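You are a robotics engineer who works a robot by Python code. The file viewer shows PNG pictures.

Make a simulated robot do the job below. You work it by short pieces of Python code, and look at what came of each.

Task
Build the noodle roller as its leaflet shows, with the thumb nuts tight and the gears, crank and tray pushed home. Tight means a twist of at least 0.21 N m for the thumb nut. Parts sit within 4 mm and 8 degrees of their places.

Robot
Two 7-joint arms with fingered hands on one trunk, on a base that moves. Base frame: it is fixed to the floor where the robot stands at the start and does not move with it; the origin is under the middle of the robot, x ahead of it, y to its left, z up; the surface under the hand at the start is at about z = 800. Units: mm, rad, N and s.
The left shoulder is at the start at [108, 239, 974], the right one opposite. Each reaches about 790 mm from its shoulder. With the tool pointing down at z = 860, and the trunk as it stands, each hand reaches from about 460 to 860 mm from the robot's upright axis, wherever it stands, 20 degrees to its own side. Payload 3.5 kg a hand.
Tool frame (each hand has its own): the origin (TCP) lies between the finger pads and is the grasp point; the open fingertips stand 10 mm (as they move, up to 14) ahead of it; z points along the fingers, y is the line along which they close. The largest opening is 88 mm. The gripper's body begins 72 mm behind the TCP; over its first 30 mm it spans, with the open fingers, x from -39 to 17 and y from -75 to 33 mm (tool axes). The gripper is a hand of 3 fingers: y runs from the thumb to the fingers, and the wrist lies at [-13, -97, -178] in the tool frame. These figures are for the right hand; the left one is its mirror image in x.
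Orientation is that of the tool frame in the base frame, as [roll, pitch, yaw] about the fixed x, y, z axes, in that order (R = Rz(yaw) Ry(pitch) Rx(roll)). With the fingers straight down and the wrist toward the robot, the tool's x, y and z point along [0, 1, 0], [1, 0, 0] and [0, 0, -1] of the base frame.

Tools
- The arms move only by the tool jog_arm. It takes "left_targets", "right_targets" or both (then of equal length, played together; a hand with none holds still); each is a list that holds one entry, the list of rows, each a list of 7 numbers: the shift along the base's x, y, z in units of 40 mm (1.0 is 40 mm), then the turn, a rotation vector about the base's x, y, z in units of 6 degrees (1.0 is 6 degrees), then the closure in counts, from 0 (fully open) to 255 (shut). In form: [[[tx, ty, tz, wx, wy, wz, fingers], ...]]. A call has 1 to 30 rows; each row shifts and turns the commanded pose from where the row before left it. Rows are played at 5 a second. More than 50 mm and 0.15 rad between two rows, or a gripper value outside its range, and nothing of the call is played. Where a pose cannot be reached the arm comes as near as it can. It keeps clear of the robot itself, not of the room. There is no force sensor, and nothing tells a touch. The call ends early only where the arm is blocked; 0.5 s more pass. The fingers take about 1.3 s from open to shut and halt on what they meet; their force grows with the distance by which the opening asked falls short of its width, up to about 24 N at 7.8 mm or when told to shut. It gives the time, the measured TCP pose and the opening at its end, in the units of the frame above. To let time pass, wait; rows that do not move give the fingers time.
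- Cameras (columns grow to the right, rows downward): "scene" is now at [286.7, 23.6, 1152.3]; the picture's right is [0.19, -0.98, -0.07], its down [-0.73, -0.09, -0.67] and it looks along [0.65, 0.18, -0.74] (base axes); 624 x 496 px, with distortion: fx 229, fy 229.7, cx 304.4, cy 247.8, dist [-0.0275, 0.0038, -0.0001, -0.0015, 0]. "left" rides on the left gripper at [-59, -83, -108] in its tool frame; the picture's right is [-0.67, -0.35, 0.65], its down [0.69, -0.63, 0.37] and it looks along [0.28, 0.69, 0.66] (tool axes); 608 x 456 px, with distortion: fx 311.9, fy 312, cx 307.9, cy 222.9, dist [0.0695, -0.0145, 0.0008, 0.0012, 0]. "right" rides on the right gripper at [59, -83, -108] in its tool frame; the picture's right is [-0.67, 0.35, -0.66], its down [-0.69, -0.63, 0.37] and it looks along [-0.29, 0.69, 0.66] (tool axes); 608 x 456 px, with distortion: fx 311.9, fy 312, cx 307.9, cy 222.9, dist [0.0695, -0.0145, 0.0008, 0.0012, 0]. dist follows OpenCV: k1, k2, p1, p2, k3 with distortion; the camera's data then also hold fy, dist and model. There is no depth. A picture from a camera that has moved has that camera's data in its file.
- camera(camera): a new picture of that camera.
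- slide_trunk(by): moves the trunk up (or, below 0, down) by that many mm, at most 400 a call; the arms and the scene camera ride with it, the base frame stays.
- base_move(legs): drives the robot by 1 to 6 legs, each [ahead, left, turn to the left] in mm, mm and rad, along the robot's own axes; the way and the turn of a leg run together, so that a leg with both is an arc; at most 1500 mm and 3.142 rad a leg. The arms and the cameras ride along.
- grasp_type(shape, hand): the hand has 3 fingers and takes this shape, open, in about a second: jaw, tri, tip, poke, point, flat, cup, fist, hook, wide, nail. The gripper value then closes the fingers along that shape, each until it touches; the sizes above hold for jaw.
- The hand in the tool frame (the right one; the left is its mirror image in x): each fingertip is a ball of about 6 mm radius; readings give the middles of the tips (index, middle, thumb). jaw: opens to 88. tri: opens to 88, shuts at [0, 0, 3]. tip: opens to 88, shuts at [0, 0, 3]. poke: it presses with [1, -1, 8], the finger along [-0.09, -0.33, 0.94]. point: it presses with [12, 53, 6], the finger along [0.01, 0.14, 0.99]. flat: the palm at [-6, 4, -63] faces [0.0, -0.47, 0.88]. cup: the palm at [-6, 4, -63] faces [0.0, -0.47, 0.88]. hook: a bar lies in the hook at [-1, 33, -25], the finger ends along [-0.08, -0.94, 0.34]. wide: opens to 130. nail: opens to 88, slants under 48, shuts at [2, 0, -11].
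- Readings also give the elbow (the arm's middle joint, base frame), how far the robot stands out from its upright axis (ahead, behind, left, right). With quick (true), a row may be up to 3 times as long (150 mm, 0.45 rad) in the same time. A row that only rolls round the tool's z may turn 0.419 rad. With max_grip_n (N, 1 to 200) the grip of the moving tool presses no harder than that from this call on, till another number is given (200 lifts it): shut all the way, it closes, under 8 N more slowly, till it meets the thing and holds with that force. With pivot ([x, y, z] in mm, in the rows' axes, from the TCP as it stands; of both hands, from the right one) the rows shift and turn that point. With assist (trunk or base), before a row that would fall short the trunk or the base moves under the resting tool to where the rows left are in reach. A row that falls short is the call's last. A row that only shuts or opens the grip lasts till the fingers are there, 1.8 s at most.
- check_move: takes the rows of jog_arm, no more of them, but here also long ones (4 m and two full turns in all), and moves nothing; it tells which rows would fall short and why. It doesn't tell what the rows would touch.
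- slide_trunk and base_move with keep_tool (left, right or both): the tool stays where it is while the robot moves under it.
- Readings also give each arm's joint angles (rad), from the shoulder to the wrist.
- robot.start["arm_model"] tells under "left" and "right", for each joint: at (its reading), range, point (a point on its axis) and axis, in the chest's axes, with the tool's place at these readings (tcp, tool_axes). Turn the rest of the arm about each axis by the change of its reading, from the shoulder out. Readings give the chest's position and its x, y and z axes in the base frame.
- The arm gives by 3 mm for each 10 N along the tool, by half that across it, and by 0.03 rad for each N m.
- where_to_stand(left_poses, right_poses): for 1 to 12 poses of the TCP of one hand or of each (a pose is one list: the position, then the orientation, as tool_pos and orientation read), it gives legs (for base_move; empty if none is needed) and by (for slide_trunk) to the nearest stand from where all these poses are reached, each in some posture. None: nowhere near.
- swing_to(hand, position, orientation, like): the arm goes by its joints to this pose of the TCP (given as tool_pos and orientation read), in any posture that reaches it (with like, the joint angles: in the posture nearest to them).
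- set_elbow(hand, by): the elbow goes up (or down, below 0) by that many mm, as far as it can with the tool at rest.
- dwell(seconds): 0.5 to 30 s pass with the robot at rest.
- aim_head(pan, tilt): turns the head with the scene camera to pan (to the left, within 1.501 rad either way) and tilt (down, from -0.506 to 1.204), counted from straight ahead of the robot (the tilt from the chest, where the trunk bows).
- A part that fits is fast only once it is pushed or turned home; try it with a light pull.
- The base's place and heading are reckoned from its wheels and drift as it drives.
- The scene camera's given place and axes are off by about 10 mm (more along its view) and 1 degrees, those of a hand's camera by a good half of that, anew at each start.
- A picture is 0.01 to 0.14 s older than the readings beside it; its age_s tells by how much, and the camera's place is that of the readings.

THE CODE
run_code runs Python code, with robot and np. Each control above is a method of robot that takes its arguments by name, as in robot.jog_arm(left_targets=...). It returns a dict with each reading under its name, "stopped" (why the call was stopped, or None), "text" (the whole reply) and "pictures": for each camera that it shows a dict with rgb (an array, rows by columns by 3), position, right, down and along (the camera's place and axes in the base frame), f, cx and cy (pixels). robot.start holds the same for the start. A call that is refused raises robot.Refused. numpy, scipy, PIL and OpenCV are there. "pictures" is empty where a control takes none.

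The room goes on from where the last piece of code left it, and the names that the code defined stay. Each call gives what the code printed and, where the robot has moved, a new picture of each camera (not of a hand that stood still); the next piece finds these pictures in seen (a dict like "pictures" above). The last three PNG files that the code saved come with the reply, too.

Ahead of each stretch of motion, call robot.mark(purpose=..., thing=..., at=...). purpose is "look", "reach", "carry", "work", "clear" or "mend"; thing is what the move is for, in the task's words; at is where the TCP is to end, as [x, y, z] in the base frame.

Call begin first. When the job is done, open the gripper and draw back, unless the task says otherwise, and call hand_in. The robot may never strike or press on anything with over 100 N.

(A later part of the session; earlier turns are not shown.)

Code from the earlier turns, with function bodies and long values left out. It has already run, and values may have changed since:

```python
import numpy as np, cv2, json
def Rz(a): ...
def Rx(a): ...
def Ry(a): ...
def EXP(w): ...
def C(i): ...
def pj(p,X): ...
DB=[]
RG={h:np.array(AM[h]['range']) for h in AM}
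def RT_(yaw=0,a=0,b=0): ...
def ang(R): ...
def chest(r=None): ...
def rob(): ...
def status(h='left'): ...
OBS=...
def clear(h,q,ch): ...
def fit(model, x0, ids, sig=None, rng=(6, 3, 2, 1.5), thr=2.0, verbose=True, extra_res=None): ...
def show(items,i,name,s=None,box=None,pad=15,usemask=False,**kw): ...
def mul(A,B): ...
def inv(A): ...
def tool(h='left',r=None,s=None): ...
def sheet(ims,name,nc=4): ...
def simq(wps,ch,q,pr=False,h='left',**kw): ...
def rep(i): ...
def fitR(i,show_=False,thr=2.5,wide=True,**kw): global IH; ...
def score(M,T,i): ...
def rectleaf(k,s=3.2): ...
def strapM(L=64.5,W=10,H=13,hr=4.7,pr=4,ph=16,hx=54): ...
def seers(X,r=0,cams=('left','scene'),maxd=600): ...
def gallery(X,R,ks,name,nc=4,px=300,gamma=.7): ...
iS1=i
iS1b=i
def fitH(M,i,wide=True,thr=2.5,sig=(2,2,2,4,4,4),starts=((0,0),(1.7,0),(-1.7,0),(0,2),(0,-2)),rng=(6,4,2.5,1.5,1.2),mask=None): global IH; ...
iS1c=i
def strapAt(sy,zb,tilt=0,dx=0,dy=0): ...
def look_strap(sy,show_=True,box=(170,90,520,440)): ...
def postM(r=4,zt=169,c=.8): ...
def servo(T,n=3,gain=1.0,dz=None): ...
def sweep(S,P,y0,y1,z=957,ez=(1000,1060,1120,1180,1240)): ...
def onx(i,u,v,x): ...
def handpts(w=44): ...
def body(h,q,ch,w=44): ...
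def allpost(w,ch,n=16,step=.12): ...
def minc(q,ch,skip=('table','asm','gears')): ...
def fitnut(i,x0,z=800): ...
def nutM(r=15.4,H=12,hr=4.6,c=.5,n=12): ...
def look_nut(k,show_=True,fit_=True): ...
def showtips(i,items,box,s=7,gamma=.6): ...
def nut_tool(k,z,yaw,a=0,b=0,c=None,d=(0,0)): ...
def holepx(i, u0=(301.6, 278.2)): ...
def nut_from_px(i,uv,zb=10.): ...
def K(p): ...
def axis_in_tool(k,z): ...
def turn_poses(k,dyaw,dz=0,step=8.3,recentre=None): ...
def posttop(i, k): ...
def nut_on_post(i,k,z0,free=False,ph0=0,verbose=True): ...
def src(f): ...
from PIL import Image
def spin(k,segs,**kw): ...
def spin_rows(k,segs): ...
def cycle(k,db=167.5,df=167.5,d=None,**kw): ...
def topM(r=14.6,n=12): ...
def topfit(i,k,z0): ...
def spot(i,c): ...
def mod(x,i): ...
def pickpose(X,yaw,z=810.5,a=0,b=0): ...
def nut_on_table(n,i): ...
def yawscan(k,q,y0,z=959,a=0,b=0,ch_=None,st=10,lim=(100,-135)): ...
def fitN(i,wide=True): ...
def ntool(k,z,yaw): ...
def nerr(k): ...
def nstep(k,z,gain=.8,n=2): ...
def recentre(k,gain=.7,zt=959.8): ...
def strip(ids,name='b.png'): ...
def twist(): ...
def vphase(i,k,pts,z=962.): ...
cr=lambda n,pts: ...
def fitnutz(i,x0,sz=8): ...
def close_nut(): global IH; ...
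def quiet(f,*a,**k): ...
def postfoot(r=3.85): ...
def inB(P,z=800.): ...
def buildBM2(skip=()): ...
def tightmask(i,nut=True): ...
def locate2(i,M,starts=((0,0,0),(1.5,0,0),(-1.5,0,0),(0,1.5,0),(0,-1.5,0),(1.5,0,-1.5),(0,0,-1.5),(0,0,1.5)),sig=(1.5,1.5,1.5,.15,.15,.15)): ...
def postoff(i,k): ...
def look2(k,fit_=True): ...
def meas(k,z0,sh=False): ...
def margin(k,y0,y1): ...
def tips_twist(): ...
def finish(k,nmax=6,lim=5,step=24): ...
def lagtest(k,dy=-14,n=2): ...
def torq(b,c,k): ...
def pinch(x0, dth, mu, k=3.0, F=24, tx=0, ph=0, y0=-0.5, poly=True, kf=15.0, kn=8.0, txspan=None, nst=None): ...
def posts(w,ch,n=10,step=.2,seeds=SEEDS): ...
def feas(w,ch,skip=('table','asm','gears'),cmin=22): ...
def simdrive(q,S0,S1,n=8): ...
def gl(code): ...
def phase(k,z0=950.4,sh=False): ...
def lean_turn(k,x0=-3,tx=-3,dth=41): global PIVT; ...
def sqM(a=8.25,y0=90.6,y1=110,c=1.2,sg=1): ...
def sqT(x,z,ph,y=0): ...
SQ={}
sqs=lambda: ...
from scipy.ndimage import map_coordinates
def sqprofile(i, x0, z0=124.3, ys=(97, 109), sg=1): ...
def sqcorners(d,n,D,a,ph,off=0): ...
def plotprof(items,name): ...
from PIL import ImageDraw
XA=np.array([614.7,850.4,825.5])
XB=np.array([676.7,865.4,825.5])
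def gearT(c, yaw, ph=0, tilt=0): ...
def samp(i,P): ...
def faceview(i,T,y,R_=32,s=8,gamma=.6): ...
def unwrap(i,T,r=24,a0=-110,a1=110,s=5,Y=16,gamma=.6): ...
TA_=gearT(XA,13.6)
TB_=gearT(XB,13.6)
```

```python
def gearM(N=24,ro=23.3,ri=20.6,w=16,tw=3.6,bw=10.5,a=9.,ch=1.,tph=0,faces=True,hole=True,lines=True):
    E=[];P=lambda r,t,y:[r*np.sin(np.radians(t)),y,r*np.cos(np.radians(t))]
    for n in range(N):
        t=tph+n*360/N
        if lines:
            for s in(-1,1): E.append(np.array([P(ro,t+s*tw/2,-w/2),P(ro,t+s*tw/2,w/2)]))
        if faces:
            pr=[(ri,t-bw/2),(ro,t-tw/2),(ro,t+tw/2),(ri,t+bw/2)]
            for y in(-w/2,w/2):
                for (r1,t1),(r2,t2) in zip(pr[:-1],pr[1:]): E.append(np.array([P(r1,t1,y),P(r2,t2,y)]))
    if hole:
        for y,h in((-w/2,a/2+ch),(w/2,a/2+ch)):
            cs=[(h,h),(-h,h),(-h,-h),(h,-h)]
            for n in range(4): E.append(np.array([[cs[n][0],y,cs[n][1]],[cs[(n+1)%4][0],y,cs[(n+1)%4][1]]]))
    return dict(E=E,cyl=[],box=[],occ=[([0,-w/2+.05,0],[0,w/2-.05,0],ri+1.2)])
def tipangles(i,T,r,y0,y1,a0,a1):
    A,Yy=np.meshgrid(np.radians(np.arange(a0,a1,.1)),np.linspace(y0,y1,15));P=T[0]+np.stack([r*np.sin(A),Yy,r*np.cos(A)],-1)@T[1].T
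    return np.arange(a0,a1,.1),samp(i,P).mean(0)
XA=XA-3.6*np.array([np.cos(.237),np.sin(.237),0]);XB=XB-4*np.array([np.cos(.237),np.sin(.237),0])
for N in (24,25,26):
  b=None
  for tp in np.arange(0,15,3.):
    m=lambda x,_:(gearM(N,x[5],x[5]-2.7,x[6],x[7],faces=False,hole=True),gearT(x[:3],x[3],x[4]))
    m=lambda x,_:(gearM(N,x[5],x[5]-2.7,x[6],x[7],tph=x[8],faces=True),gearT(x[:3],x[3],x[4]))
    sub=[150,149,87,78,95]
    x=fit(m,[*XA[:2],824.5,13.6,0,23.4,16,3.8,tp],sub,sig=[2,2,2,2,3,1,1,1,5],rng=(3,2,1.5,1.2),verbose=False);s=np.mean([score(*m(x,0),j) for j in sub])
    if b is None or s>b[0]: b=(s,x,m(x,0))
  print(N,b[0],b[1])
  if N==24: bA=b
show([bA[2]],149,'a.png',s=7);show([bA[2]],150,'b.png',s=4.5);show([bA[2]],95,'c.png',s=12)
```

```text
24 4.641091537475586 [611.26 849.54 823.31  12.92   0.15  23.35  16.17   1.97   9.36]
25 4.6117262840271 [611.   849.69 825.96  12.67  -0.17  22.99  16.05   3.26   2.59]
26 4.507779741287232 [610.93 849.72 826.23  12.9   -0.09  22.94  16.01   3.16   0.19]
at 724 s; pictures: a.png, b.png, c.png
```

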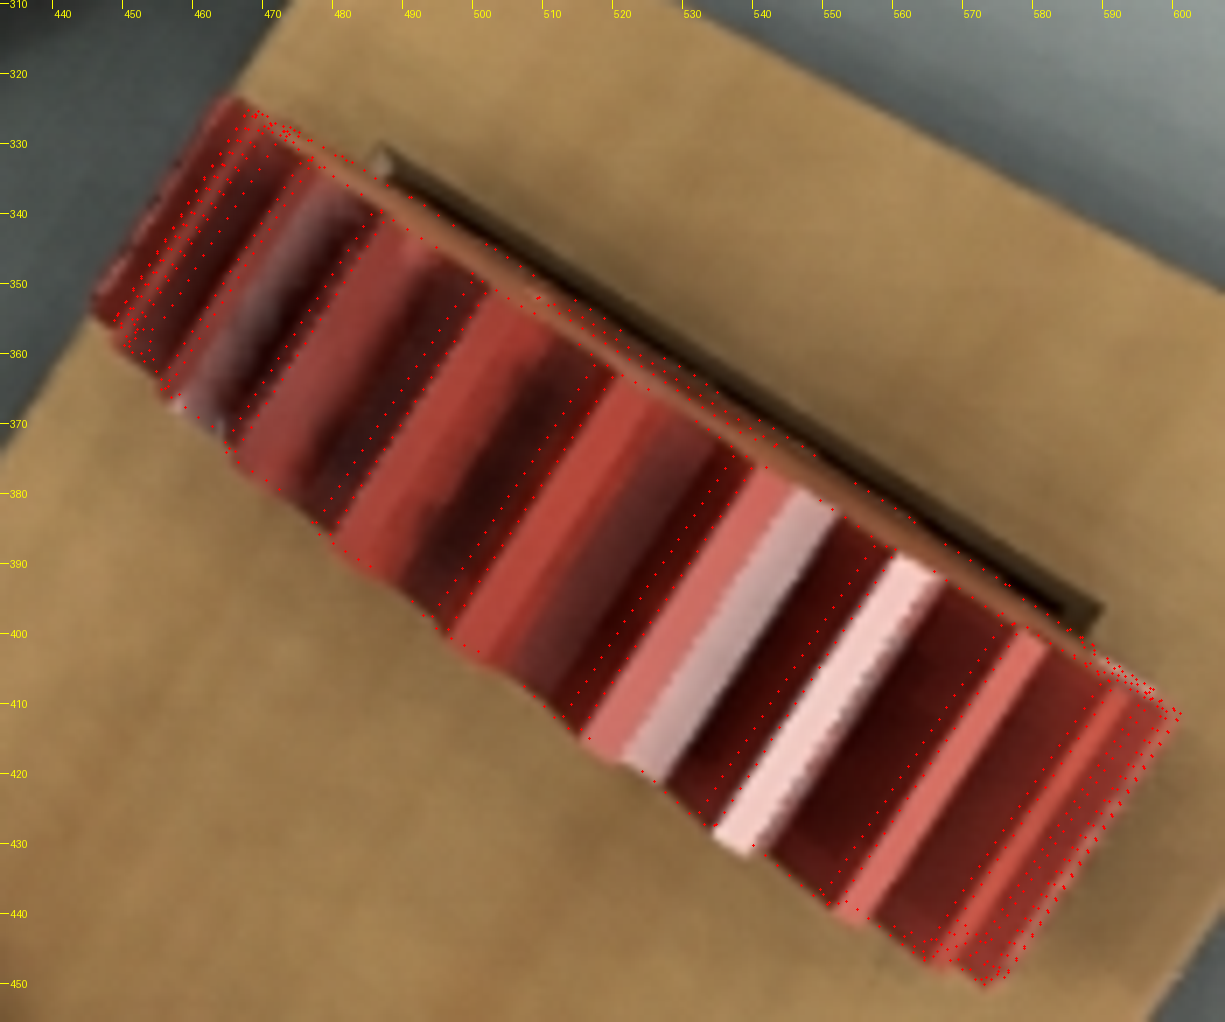

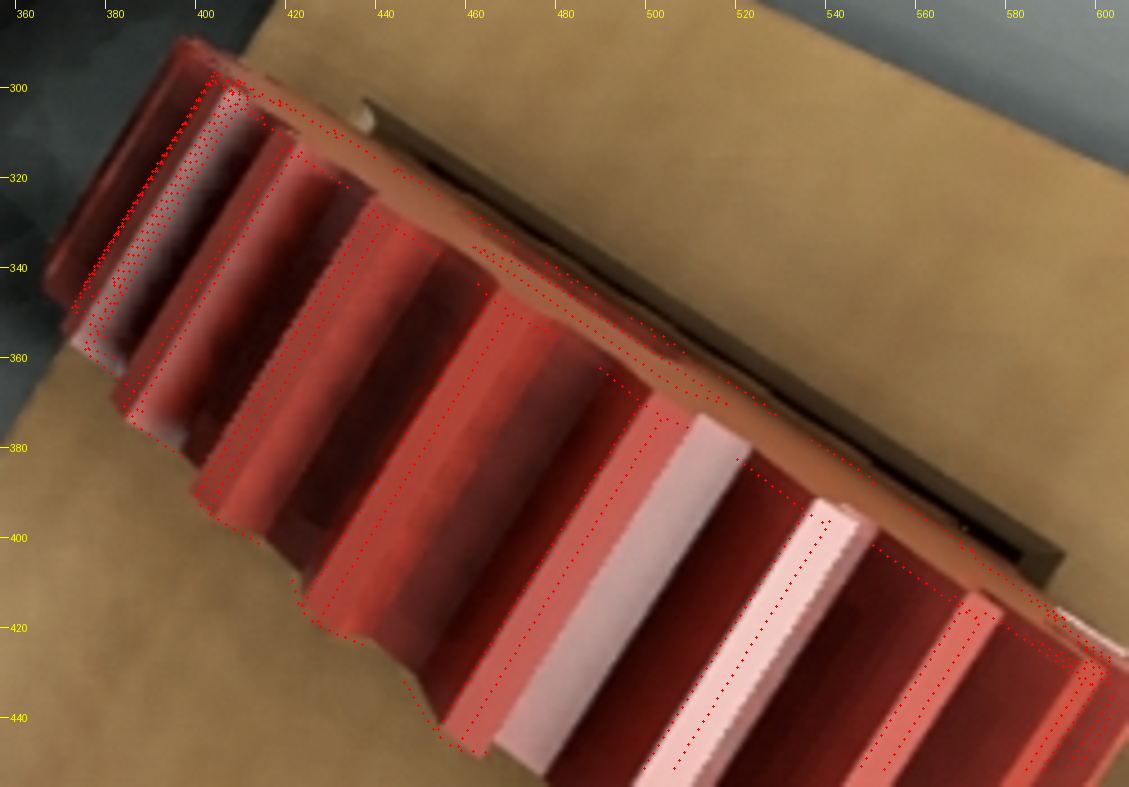

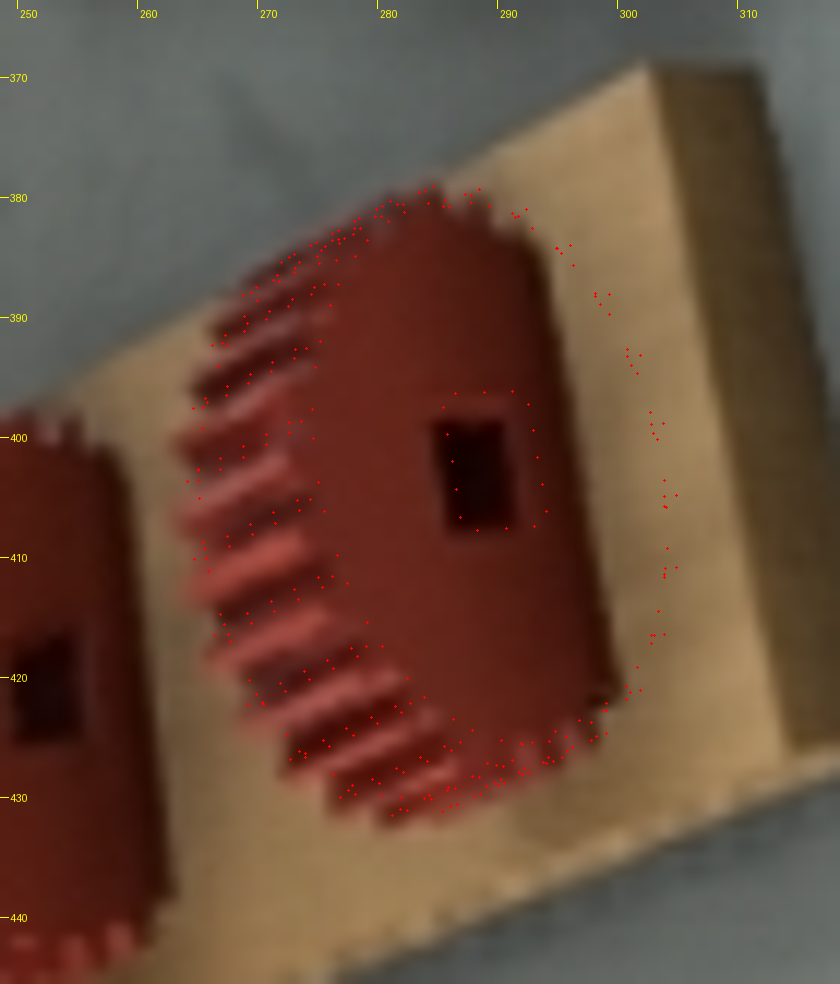

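```python
import inspect
status();print(rob(),chest())
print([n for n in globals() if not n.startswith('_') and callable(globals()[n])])
print(len(DB));print(type(DB),DB[-1].keys() if isinstance(DB,list) else None)
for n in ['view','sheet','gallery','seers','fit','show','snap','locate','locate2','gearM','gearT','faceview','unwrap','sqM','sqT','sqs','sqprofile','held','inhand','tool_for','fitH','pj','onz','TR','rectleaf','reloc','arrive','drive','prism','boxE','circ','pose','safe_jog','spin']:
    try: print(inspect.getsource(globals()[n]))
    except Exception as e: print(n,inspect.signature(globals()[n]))
print(OBS)
```

```text
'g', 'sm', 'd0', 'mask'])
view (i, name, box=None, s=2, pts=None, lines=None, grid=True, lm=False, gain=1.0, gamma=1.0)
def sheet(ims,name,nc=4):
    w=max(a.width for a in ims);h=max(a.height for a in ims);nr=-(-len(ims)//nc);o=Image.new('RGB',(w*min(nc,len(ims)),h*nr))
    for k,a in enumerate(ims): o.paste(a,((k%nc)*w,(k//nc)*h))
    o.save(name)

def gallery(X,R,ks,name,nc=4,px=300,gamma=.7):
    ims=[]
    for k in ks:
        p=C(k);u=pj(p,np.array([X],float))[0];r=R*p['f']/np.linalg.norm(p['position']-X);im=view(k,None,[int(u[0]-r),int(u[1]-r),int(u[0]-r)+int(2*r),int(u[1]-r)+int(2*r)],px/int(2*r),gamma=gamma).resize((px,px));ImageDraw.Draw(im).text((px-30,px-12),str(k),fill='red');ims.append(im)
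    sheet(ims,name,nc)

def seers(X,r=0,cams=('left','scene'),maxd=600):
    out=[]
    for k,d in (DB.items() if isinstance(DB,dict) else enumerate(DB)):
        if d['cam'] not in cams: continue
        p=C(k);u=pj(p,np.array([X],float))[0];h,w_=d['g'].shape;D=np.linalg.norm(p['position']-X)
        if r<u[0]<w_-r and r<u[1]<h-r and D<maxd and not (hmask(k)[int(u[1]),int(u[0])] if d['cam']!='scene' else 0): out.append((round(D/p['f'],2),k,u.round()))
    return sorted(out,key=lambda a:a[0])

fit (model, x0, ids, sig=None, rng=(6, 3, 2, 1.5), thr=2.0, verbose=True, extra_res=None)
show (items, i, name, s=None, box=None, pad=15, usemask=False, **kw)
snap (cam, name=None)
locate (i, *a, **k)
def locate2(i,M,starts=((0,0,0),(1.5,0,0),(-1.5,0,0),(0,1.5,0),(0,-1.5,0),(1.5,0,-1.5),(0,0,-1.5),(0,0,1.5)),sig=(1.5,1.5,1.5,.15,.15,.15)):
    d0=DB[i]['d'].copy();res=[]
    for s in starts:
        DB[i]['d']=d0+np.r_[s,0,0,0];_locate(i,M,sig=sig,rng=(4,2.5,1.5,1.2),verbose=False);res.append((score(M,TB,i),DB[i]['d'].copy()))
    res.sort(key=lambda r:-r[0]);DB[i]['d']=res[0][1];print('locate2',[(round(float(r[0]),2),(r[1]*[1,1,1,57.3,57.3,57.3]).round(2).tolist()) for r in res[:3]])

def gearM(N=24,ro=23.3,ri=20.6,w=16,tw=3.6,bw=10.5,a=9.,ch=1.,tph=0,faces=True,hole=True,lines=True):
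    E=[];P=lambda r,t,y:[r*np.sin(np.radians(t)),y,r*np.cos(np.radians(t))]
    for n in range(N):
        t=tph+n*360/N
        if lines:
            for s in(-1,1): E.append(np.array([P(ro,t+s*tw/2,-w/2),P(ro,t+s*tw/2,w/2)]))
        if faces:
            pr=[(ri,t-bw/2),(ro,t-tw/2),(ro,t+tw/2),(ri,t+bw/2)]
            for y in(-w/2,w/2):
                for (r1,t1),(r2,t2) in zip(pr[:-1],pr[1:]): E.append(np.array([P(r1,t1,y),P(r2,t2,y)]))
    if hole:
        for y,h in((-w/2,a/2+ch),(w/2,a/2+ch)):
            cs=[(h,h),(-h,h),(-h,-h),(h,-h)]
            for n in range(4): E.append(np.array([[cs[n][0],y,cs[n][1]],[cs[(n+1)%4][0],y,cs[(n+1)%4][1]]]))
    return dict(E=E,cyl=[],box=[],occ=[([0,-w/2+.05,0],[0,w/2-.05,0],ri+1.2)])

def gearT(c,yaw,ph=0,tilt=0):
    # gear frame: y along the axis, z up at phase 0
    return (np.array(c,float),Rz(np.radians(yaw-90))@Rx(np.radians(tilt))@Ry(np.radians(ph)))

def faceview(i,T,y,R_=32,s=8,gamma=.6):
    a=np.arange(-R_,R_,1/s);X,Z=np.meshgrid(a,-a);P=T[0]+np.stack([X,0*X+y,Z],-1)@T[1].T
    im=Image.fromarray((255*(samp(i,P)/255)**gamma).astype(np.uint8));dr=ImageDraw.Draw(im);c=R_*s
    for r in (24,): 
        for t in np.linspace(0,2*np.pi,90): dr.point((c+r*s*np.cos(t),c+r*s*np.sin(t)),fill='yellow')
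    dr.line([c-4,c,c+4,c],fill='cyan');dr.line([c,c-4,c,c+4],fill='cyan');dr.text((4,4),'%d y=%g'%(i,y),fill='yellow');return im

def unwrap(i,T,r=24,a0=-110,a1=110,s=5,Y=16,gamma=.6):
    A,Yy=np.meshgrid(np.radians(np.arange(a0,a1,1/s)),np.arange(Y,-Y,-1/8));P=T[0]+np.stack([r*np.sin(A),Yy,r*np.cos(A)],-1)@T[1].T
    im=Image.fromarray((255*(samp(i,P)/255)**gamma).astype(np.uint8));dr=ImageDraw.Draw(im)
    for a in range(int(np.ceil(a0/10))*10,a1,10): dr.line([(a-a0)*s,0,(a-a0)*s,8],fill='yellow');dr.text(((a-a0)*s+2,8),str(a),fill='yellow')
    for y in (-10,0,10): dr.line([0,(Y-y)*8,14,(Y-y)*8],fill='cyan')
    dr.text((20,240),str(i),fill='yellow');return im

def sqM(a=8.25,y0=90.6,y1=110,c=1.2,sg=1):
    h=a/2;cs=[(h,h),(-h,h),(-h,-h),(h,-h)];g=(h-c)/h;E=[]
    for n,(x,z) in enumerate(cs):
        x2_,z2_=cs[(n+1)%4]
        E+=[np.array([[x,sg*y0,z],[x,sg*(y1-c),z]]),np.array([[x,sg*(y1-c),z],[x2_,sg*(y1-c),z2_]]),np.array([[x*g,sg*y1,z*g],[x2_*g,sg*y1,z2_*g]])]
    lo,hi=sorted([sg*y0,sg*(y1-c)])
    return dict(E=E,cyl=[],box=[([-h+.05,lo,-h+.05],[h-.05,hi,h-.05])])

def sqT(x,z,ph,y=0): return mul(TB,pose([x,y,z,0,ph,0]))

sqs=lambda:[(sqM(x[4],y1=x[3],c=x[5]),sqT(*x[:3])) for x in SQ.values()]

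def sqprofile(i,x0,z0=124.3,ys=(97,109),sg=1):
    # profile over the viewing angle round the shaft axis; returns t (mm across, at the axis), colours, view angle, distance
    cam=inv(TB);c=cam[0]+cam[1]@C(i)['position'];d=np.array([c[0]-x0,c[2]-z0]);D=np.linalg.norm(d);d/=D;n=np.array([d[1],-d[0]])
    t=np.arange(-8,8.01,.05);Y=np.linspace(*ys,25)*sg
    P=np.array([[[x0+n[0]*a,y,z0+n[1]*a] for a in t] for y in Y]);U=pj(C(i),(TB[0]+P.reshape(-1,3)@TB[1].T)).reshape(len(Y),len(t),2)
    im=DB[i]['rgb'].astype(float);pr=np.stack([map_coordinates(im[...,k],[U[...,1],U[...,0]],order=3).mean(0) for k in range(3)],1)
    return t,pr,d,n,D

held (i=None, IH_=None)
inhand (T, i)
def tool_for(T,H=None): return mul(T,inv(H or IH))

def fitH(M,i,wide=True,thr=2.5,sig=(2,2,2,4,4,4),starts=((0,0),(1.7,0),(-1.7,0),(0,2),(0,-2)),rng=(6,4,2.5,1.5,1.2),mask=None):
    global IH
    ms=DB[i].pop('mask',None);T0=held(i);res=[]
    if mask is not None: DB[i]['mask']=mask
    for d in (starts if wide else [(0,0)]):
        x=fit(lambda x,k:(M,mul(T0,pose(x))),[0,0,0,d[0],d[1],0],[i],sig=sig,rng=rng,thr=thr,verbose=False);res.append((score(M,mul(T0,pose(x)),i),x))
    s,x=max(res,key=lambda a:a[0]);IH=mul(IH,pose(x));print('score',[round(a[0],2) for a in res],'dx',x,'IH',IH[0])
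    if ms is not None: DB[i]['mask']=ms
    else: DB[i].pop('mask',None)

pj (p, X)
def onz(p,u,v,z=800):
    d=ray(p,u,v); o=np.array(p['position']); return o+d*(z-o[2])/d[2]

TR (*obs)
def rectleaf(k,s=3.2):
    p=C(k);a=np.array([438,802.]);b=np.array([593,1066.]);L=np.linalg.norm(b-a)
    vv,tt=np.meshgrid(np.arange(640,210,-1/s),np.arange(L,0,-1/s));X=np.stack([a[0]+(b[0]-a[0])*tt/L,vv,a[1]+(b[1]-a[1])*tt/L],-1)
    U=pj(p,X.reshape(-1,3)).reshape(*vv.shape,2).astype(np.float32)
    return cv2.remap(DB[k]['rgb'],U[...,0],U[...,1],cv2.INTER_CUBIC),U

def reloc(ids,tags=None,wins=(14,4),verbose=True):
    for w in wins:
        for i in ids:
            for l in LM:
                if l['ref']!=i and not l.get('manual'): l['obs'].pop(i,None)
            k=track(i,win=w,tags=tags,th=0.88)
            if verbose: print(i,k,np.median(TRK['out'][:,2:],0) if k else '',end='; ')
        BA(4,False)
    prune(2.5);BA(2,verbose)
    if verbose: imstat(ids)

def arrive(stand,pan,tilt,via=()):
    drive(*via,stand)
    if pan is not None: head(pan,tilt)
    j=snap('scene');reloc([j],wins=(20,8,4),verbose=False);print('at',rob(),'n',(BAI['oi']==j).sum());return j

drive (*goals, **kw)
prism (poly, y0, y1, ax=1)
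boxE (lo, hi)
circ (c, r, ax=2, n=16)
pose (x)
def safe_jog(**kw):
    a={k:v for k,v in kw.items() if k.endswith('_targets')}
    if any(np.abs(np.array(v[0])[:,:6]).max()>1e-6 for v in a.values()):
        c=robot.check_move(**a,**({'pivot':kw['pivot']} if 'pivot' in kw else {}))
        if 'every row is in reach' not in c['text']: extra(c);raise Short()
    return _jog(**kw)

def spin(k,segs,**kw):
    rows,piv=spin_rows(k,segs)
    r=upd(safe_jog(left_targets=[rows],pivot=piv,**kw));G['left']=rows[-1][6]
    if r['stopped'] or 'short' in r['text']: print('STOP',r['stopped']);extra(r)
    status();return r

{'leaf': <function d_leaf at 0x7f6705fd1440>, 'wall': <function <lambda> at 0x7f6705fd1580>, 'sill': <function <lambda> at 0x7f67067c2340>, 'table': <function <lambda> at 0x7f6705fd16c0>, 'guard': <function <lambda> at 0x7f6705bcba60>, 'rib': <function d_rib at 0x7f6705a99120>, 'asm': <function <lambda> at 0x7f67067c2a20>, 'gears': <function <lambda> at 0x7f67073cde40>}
at 724 s; pictures: none, as the robot has not moved
```

```python
status();print(rob(),chest())
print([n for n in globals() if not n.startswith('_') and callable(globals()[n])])
print(len(DB))
print(seers(np.array([515,425,934.]),20)[:20])
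print(XA,XB,SQ)
import os;print(sorted(os.listdir('.'))[:200])
```

```text
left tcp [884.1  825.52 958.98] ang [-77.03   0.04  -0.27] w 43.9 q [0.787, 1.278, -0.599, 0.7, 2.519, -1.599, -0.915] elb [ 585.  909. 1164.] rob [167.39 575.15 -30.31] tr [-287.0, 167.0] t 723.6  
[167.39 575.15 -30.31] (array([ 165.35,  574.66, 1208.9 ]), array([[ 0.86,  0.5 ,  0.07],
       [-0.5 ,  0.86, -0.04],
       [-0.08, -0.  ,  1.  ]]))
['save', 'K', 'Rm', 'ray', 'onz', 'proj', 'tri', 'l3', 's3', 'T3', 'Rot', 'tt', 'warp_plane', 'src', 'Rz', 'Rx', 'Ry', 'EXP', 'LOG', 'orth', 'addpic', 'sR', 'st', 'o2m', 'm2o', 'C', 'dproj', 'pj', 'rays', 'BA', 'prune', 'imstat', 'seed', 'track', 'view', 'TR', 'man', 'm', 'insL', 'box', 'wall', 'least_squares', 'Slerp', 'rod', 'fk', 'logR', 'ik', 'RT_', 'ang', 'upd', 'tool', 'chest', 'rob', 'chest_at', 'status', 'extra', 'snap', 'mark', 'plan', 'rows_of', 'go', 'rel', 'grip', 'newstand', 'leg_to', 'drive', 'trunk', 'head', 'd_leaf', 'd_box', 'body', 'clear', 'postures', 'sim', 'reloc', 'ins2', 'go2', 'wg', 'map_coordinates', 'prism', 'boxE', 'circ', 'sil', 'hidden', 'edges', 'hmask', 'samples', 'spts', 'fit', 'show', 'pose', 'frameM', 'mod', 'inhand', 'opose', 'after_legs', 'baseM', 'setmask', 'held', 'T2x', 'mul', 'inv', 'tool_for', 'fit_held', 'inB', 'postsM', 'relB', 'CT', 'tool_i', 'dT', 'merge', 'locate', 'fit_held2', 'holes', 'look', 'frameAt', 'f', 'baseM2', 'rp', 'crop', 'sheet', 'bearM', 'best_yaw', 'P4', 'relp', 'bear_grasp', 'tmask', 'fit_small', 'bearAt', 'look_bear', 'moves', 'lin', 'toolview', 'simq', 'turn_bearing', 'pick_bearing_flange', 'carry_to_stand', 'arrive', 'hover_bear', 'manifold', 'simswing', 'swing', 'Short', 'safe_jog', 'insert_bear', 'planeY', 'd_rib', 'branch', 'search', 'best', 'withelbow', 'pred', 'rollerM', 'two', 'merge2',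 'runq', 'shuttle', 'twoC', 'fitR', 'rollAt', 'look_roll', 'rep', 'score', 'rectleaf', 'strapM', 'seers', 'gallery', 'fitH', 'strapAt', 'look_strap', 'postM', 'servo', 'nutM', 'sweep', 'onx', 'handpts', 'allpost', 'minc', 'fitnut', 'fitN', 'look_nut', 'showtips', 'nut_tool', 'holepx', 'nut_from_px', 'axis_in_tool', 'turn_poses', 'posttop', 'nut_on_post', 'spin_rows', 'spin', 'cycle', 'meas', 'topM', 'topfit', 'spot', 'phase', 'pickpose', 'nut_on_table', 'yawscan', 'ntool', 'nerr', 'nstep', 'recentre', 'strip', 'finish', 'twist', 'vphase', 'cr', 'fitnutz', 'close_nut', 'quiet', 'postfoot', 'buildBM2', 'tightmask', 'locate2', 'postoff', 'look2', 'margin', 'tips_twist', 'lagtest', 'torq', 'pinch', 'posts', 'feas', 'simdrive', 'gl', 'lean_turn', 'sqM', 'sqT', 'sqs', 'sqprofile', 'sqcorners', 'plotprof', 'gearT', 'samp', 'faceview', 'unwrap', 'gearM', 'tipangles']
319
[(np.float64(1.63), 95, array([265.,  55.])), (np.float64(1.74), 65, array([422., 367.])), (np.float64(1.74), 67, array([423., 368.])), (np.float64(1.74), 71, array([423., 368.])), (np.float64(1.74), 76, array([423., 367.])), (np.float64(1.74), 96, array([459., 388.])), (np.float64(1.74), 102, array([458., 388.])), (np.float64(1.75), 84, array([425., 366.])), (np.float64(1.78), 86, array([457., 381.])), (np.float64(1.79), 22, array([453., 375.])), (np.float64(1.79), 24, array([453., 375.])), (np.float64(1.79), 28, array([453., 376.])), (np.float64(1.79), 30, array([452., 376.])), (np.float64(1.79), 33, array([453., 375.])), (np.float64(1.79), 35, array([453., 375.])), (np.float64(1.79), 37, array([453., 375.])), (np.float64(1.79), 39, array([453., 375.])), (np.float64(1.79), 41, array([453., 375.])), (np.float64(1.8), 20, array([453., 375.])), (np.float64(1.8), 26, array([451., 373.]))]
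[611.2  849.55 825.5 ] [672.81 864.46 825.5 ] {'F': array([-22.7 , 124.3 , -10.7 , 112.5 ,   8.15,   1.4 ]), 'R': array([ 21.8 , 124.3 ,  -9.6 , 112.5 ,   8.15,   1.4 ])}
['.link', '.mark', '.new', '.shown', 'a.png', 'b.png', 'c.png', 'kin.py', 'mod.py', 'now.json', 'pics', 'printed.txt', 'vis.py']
at 724 s; pictures: none, as the robot has not moved
```

```python
best_=[]
for k in (DB.keys() if isinstance(DB,dict) else range(len(DB))):
    im,U=rectleaf(k,s=0.1)
    h,w_=DB[k]['g'].shape
    ins=((U[...,0]>0)&(U[...,0]<w_)&(U[...,1]>0)&(U[...,1]<h)).mean()
    if ins>.45:
        c=C(k)['position'];
        if (c-np.array([438,425,802]))@np.array([-264,0,155])>0: best_.append((round(float(np.hypot(*np.diff(U[12:14,20],axis=0)[0])),1),round(ins,2),k,DB[k]['cam']))
print(sorted(best_,reverse=True)[:15])
k=[b for b in sorted(best_,reverse=True) if b[1]>.9][0][2];print(k)
Image.fromarray(rectleaf(k)[0]).save('a.png')
print(seers(XA,30)[:12]);print(seers(XB,30)[:12])
gallery((XA+XB)/2,75,[s[1] for s in seers((XA+XB)/2,30)[:8]],'b.png',4,400)
```

```text
[(10.2, np.float64(0.91), 1, 'left'), (7.7, np.float64(0.84), 95, 'left'), (7.5, np.float64(0.46), 0, 'scene'), (6.8, np.float64(0.93), 102, 'scene'), (6.8, np.float64(0.93), 96, 'scene'), (6.6, np.float64(0.95), 86, 'scene'), (6.6, np.float64(0.94), 63, 'scene'), (6.6, np.float64(0.94), 61, 'scene'), (6.6, np.float64(0.94), 59, 'scene'), (6.6, np.float64(0.94), 57, 'scene'), (6.6, np.float64(0.94), 55, 'scene'), (6.6, np.float64(0.94), 53, 'scene'), (6.5, np.float64(0.97), 26, 'scene'), (6.5, np.float64(0.97), 20, 'scene'), (6.5, np.float64(0.96), 41, 'scene')]
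1
[(np.float64(0.31), 150, array([470., 379.])), (np.float64(0.31), 151, array([468., 378.])), (np.float64(0.54), 149, array([514., 379.])), (np.float64(1.09), 87, array([569.,  64.])), (np.float64(1.16), 82, array([107., 372.])), (np.float64(1.2), 78, array([364., 348.])), (np.float64(1.32), 95, array([284., 404.])), (np.float64(2.49), 53, array([223., 325.])), (np.float64(2.49), 55, array([223., 325.])), (np.float64(2.49), 57, array([223., 326.])), (np.float64(2.49), 59, array([223., 325.])), (np.float64(2.49), 61, array([223., 325.]))]
[(np.float64(0.98), 251, array([334., 416.])), (np.float64(0.98), 261, array([328., 401.])), (np.float64(0.98), 262, array([329., 401.])), (np.float64(1.0), 249, array([339., 414.])), (np.float64(1.0), 250, array([339., 414.])), (np.float64(1.02), 248, array([344., 414.])), (np.float64(1.04), 87, array([502., 138.])), (np.float64(1.05), 247, array([353., 416.])), (np.float64(1.2), 198, array([242., 413.])), (np.float64(1.21), 185, array([241., 411.])), (np.float64(1.22), 199, array([242., 408.])), (np.float64(1.22), 200, array([241., 408.]))]
at 724 s; pictures: a.png, b.png
```

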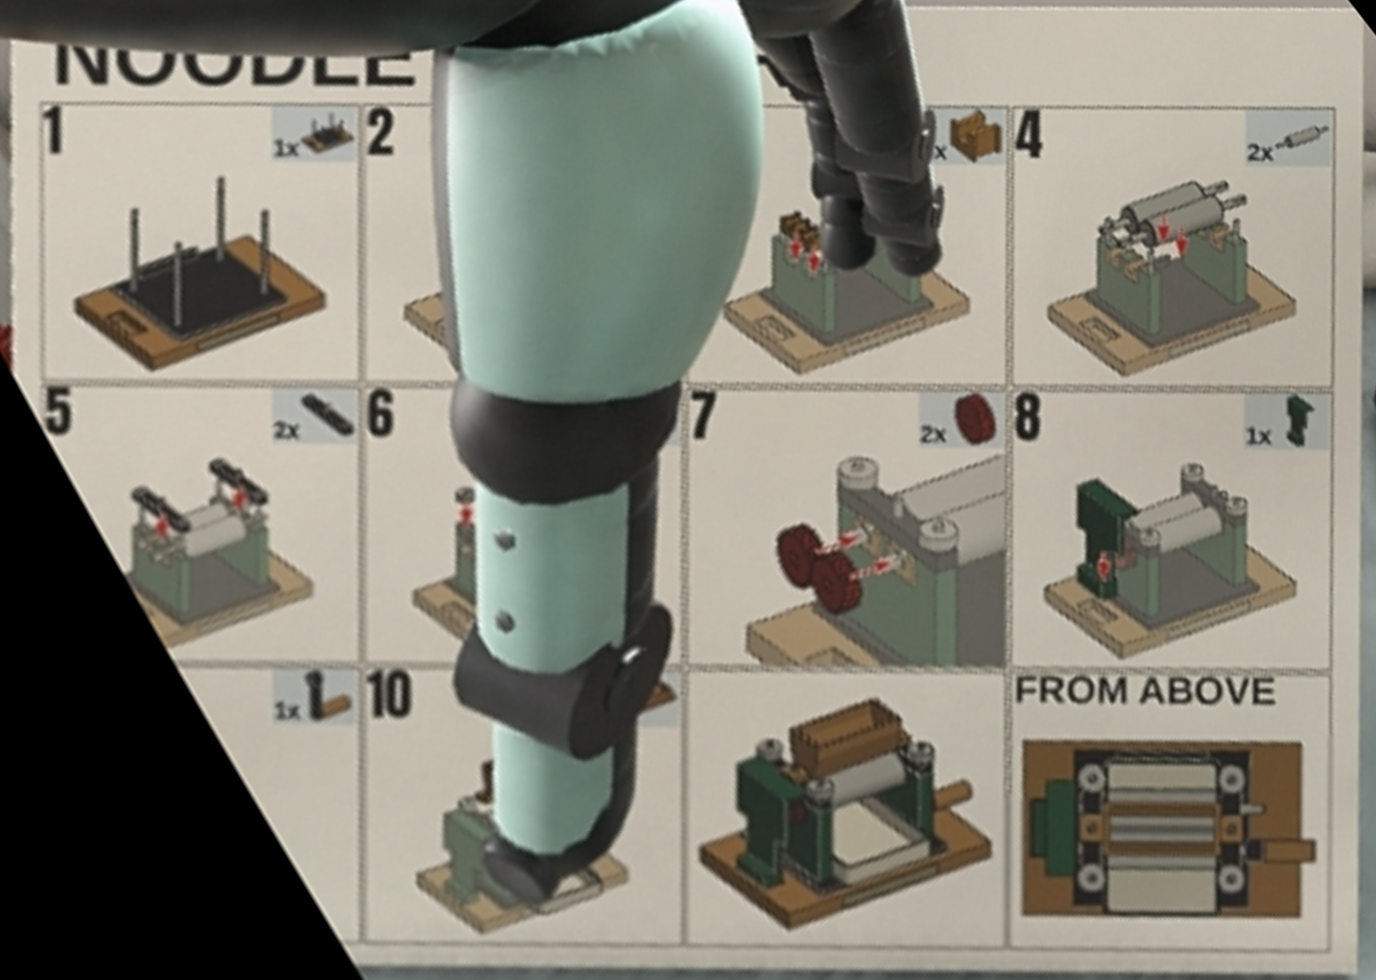

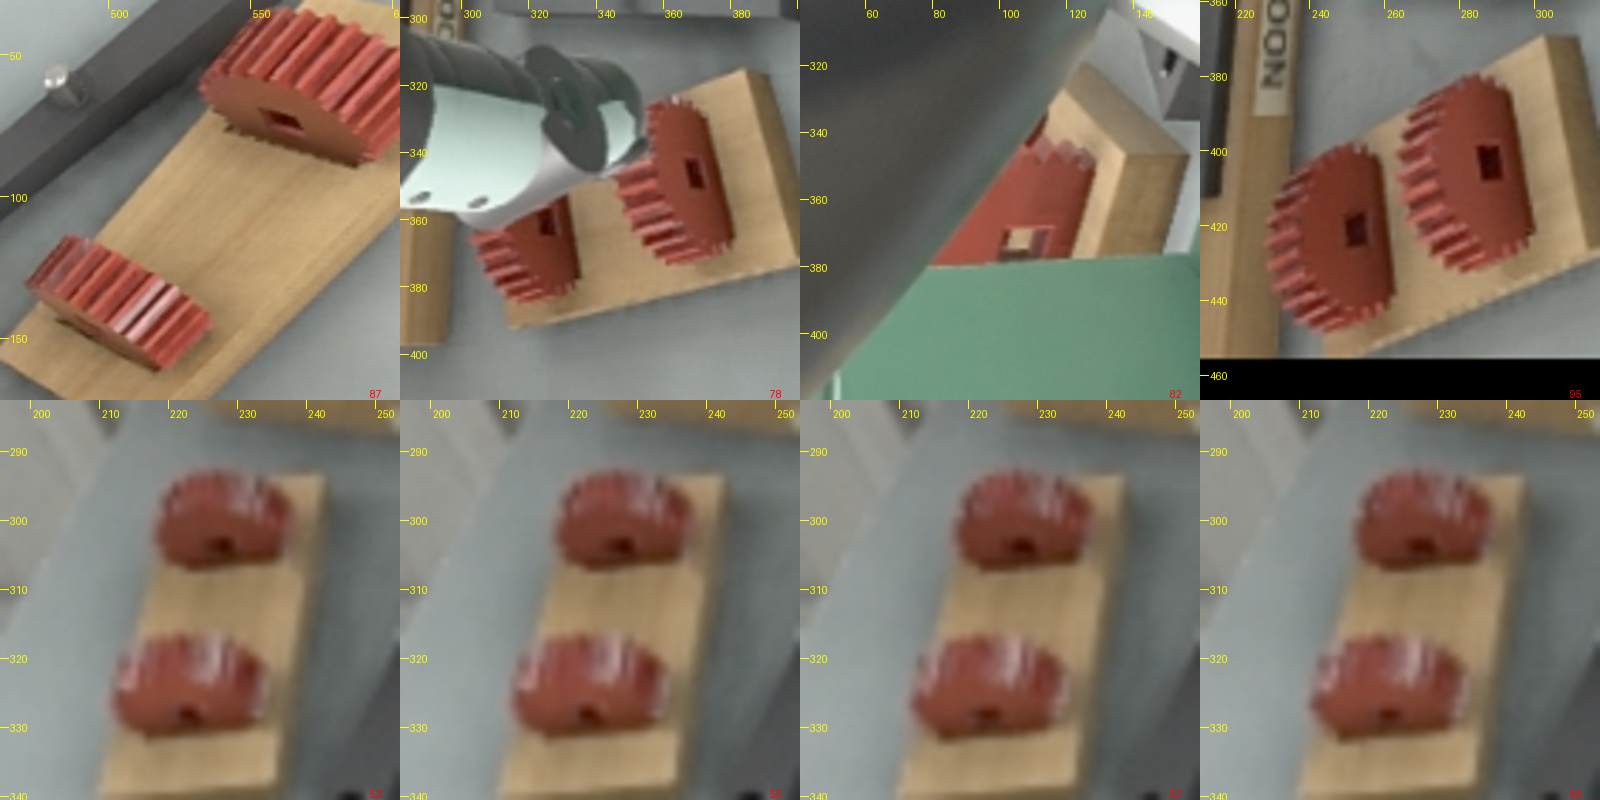

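```python
GY=12.9
def gear_grasp(c,a,b=0,yaw=GY,off=(2,0,3)):
    # hand pose for a gear at c; b = turn about the gear axis
    e=np.array([np.cos(np.radians(yaw)),np.sin(np.radians(yaw)),0])
    R=EXP(e*np.radians(b))@RT_(yaw-90,a,0)
    return (np.array(c,float)-R@np.array(off,float),R)
def gear_home(k,n=1,y=98.5,dph=0):
    x=SQ[k];T=sqT(x[0],x[1],x[2]+dph,y)
    # gear frame y -> -v ; up turned by n*90 deg toward the robot
    return (T[0],T[1]@Ry(np.radians(-90*n))@Rz(np.pi))
print(ang(RT_(10,20,0)),RT_(0,45,0).round(2))
ch=chest()
XA=np.array([611.1,849.6,825.]);XB=np.array([672.8,864.5,825.])
for a in (0,30,45,55):
    for nm,c,k in(('A',XA,'R'),('B',XB,'F')):
        w=gear_grasp(c,a);H=mul(inv(w),gearT(c,GY));w2=mul(gear_home(k),inv(H))
        for ww in (w,w2):
            b=feas(ww,ch,cmin=10)
            print(a,nm,ww[0].round(),ww[1][:,2].round(2),ww[1][:,1].round(2),None if b is None else (b[0].round(2),b[1].round(),round(b[2],2),clear('left',b[0],ch)))
```

```text
[10. 20.  0.] [[ 0.    1.    0.  ]
 [ 0.71  0.    0.71]
 [ 0.71  0.   -0.71]]
0 A [609. 849. 828.] [ 0.  0. -1.] [ 0.22 -0.97  0.  ] (array([-0.48,  0.79,  0.43,  1.86,  1.92, -1.47, -0.72]), array([ 321., 1011., 1031.]), np.float64(0.66), {'leaf': 196, 'wall': 324, 'sill': 339, 'table': 16, 'guard': 77, 'rib': 242, 'asm': 111, 'gears': -8})
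0 A [850. 854. 924.] [ 0.99 -0.02  0.17] [ 0.17 -0.   -0.99] (array([-0.18,  0.99,  0.01,  1.77,  0.22, -0.8 , -1.79]), array([ 419.,  995., 1042.]), np.float64(0.74), {'leaf': 181, 'wall': 110, 'sill': 180, 'table': 64, 'guard': 70, 'rib': 261, 'asm': -17, 'gears': 73})
0 B [671. 864. 828.] [ 0.  0. -1.] [ 0.22 -0.97  0.  ] (array([-0.23,  0.73,  0.52,  1.61,  1.94, -1.75, -0.7 ]), array([375., 974., 997.]), np.float64(0.9), {'leaf': 238, 'wall': 262, 'sill': 294, 'table': 16, 'guard': 103, 'rib': 265, 'asm': 50, 'gears': -7})
0 B [806. 855. 924.] [ 0.98 -0.02  0.19] [ 0.19 -0.   -0.98] (array([-0.32,  1.06, -0.03,  1.92,  0.07, -0.85, -1.53]), array([ 397., 1019., 1066.]), np.float64(0.59), {'leaf': 169, 'wall': 154, 'sill': 207, 'table': 64, 'guard': 52, 'rib': 252, 'asm': -11, 'gears': 42})
30 A [608. 849. 827.] [ 0.49  0.11 -0.87] [ 0.22 -0.97  0.  ] (array([-0.7 ,  1.73, -0.4 ,  2.1 , -1.13, -0.47,  1.93]), array([ 446., 1034., 1245.]), np.float64(0.42), {'leaf': 180, 'wall': 345, 'sill': 371, 'table': 13, 'guard': 35, 'rib': 240, 'asm': 132, 'gears': -8})
30 A [852. 856. 924.] [ 0.84 -0.52  0.14] [ 0.17 -0.   -0.99] (array([-0.16,  1.49, -0.42,  1.56, -1.54, -0.17, -0.12]), array([ 467., 1022., 1167.]), np.float64(0.95), {'leaf': 272, 'wall': 106, 'sill': 180, 'table': 64, 'guard': 153, 'rib': 352, 'asm': -1, 'gears': 79})
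30 B [670. 864. 827.] [ 0.49  0.11 -0.87] [ 0.22 -0.97  0.  ] (array([-0.55,  0.73,  0.4 ,  1.91,  1.57, -0.92, -1.17]), array([ 296., 1008., 1028.]), np.float64(0.6), {'leaf': 218, 'wall': 283, 'sill': 323, 'table': 13, 'guard': 83, 'rib': 259, 'asm': 70, 'gears': -7})
30 B [807. 857. 924.] [ 0.84 -0.52  0.16] [ 0.19 -0.   -0.98] (array([-0.3 ,  1.6 , -0.46,  1.73, -1.2 , -0.41, -0.28]), array([ 460., 1029., 1200.]), np.float64(0.79), {'leaf': 261, 'wall': 150, 'sill': 206, 'table': 64, 'guard': 126, 'rib': 334, 'asm': 0, 'gears': 43})
45 A [608. 849. 826.] [ 0.69  0.16 -0.71] [ 0.22 -0.97  0.  ] (array([-0.75,  0.45,  0.38,  2.12,  1.36, -0.65, -1.5 ]), array([ 196.,  973., 1018.]), np.float64(0.39), {'leaf': 175, 'wall': 346, 'sill': 380, 'table': 11, 'guard': 19, 'rib': 239, 'asm': 133, 'gears': -8})
45 A [853. 856. 924.] [ 0.68 -0.72  0.12] [ 0.17 -0.   -0.99] (array([-0.11,  0.86,  0.4 ,  1.36, -1.71,  0.94, -1.39]), array([ 420.,  976., 1018.]), np.float64(1.04), {'leaf': 257, 'wall': 105, 'sill': 179, 'table': 64, 'guard': 107, 'rib': 373, 'asm': 0, 'gears': 88})
45 B [669. 864. 826.] [ 0.69  0.16 -0.71] [ 0.22 -0.97  0.  ] (array([-0.59,  0.56,  0.41,  1.96,  1.43, -0.71, -1.47]), array([ 254.,  982., 1004.]), np.float64(0.56), {'leaf': 212, 'wall': 284, 'sill': 333, 'table': 11, 'guard': 64, 'rib': 257, 'asm': 71, 'gears': -14})
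45 B [808. 857. 924.] [ 0.68 -0.72  0.13] [ 0.19 -0.   -0.98] (array([-0.21,  0.7 ,  0.56,  1.55, -1.87,  1.04, -1.38]), array([373., 968., 991.]), np.float64(0.94), {'leaf': 265, 'wall': 149, 'sill': 206, 'table': 64, 'guard': 97, 'rib': 354, 'asm': 1, 'gears': 50})
55 A [608. 849. 825.] [ 0.8   0.18 -0.57] [ 0.22 -0.97  0.  ] (array([-0.73,  1.39, -0.4 ,  2.1 , -1.1 , -0.77,  1.46]), array([ 377., 1059., 1173.]), np.float64(0.42), {'leaf': 173, 'wall': 347, 'sill': 384, 'table': 10, 'guard': 10, 'rib': 238, 'asm': 134, 'gears': -8})
55 A [853. 856. 924.] [ 0.55 -0.83  0.1 ] [ 0.17 -0.   -0.99] (array([-0.03,  0.91,  0.39,  1.2 , -1.65,  1.16, -1.69]), array([ 445.,  972., 1029.]), np.float64(1.12), {'leaf': 251, 'wall': 104, 'sill': 179, 'table': 65, 'guard': 109, 'rib': 379, 'asm': 1, 'gears': 97})
55 B [669. 864. 825.] [ 0.8   0.18 -0.57] [ 0.22 -0.97  0.  ] (array([-0.58,  0.41,  0.43,  1.95,  1.48, -0.61, -1.81]), array([231., 953., 984.]), np.float64(0.56), {'leaf': 210, 'wall': 285, 'sill': 337, 'table': 10, 'guard': 53, 'rib': 256, 'asm': 72, 'gears': -19})
55 B [809. 857. 924.] [ 0.55 -0.83  0.11] [ 0.19 -0.   -0.98] (array([-0.16,  0.77,  0.55,  1.41, -1.8 ,  1.23, -1.66]), array([ 397.,  971., 1003.]), np.float64(1.0), {'leaf': 260, 'wall': 148, 'sill': 206, 'table': 65, 'guard': 99, 'rib': 354, 'asm': 2, 'gears': 59})
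at 724 s; pictures: none, as the robot has not moved
```

```python
q0=np.array([0.787,1.278,-0.599,0.70,2.519,-1.599,-0.915])
p,R=tool()
AL=45
wA=gear_grasp(XA,AL);up=np.array([0,0,1.])
HG=mul(inv(wA),gearT(XA,GY))
mR=mul(gear_home('R',y=135),inv(HG));mR0=mul(gear_home('R'),inv(HG))
path1=[(p+[-5,0,45],R),(np.array([700,850,985.]),RT_(-77,25,0)),(wA[0]+[5,0,55],wA[1])]
q1=simq(path1,ch,q0,pr=True)
q2=simq([wA],ch,q1)
q3=simq([(wA[0]+[5,0,50],wA[1])],ch,q2)
q4=simq([mR],ch,q3,pr=True)
q5=simq([mR0],ch,q4)
print(RG['left'])
```

```text
[880. 825. 970.] [ 0.79  1.29 -0.6   0.71  2.53 -1.61 -0.9 ] [ 583.  911. 1169.] {'leaf': 207, 'wall': 53, 'sill': 81, 'table': 158, 'guard': 181, 'rib': 349, 'asm': 0, 'gears': 206}
     [ 854.  829. 1001.] [ 0.58  1.49 -0.53  1.06  2.56 -1.43 -0.86] [ 549.  961. 1196.] {'leaf': 241, 'wall': 84, 'sill': 94, 'table': 189, 'guard': 201, 'rib': 360, 'asm': 25, 'gears': 205}
     [795. 837. 995.] [-0.05  1.83 -0.29  1.52  2.74 -0.86 -1.19] [ 491. 1001. 1272.] {'leaf': 239, 'wall': 153, 'sill': 147, 'table': 182, 'guard': 221, 'rib': 319, 'asm': 17, 'gears': 162}
     [736. 845. 989.] [ 1.05  2.11 -1.62  1.92  2.84 -0.45 -1.62] [ 445. 1008. 1326.] {'leaf': 200, 'wall': 217, 'sill': 205, 'table': 175, 'guard': 167, 'rib': 286, 'asm': 16, 'gears': 132}
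     [685. 850. 966.] [ 1.32  2.24 -2.02  2.16  2.84 -0.15 -2.02] [ 402. 1025. 1320.] {'leaf': 180, 'wall': 267, 'sill': 259, 'table': 152, 'guard': 112, 'rib': 262, 'asm': 54, 'gears': 103}
     [646. 849. 921.] [ 1.61  2.29 -2.52  2.25  1.84  0.22 -1.53] [ 385. 1037. 1290.] {'leaf': 173, 'wall': 307, 'sill': 307, 'table': 106, 'guard': 67, 'rib': 245, 'asm': 94, 'gears': 58}
     [613. 849. 881.] [ 1.23  1.94 -2.54  2.27  1.61  0.97 -1.78] [ 473. 1008. 1288.] {'leaf': 168, 'wall': 341, 'sill': 353, 'table': 66, 'guard': 23, 'rib': 239, 'asm': 128, 'gears': 17}
  err 0.0 margin 0.02 j3 {'wall': 53, 'table': 66, 'guard': 23, 'asm': 0, 'gears': 17} end [ 1.23  1.94 -2.54  2.27  1.61  0.97 -1.78] elb [ 473. 1008. 1288.]
  err 0.1 margin 0.02 j3 {'table': 11, 'guard': 19, 'gears': -8} end [ 1.05  1.63 -2.53  2.13  1.58  1.3  -1.83] elb [ 535.  973. 1235.]
  err 0.0 margin 0.02 j3 {'table': 17, 'guard': 19, 'gears': -8} end [ 1.2   1.91 -2.54  2.26  1.6   1.01 -1.78] elb [ 481. 1004. 1284.]
     [616. 849. 876.] [ 1.21  1.91 -2.54  2.25  1.61  1.   -1.81] [ 481. 1004. 1284.] {'leaf': 170, 'wall': 338, 'sill': 353, 'table': 61, 'guard': 24, 'rib': 239, 'asm': 125, 'gears': 12}
     [640. 854. 881.] [ 1.23  1.9  -2.52  2.21  1.6   0.98 -1.99] [ 485. 1002. 1283.] {'leaf': 179, 'wall': 317, 'sill': 339, 'table': 62, 'guard': 39, 'rib': 246, 'asm': 104, 'gears': 13}
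     [665. 858. 886.] [ 1.24  1.88 -2.5   2.15  1.59  0.96 -2.15] [ 490.  999. 1281.] {'leaf': 187, 'wall': 296, 'sill': 322, 'table': 63, 'guard': 51, 'rib': 253, 'asm': 83, 'gears': 14}
     [690. 863. 891.] [ 1.25  1.86 -2.49  2.07  1.55  0.95 -2.3 ] [ 496.  996. 1279.] {'leaf': 200, 'wall': 273, 'sill': 306, 'table': 61, 'guard': 67, 'rib': 263, 'asm': 62, 'gears': 12}
     [715. 867. 896.] [ 1.26  1.83 -2.48  1.99  1.5   0.94 -2.43] [ 504.  991. 1276.] {'leaf': 217, 'wall': 247, 'sill': 290, 'table': 57, 'guard': 87, 'rib': 277, 'asm': 40, 'gears': 8}
     [739. 872. 901.] [ 1.26  1.79 -2.46  1.89  1.44  0.93 -2.55] [ 512.  986. 1272.] {'leaf': 239, 'wall': 221, 'sill': 276, 'table': 54, 'guard': 107, 'rib': 293, 'asm': 18, 'gears': 10}
     [764. 876. 906.] [ 1.25  1.75 -2.45  1.78  1.36  0.93 -2.66] [ 521.  980. 1267.] {'leaf': 258, 'wall': 197, 'sill': 260, 'table': 53, 'guard': 128, 'rib': 312, 'asm': 6, 'gears': 17}
     [789. 881. 911.] [ 1.25  1.71 -2.44  1.66  1.28  0.94 -2.75] [ 531.  973. 1261.] {'leaf': 255, 'wall': 174, 'sill': 243, 'table': 54, 'guard': 153, 'rib': 334, 'asm': 14, 'gears': 31}
     [813. 885. 916.] [ 1.23  1.66 -2.43  1.53  1.19  0.96 -2.84] [ 541.  965. 1253.] {'leaf': 252, 'wall': 150, 'sill': 228, 'table': 57, 'guard': 178, 'rib': 360, 'asm': 23, 'gears': 47}
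     [838. 890. 921.] [ 1.21  1.6  -2.42  1.37  1.1   0.99 -2.92] [ 552.  956. 1243.] {'leaf': 246, 'wall': 122, 'sill': 215, 'table': 62, 'guard': 200, 'rib': 387, 'asm': 31, 'gears': 75}
  err 0.1 margin 0.03 j3 {'table': 53, 'guard': 24, 'asm': 6, 'gears': 6} end [ 1.19  1.56 -2.42  1.26  1.04  1.02 -2.97] elb [ 559.  949. 1235.]
  err 0.0 margin 0.02 j7 {'table': 64, 'asm': 0} end [ 1.08  1.62 -2.14  1.38  1.05  0.82 -2.98] elb [ 548.  961. 1236.]
[[-1.15  2.97]
 [-0.4   2.57]
 [-2.57  2.57]
 [ 0.03  2.51]
 [-2.86  2.86]
 [-2.86  2.86]
 [-3.    3.  ]]
at 724 s; pictures: none, as the robot has not moved
```

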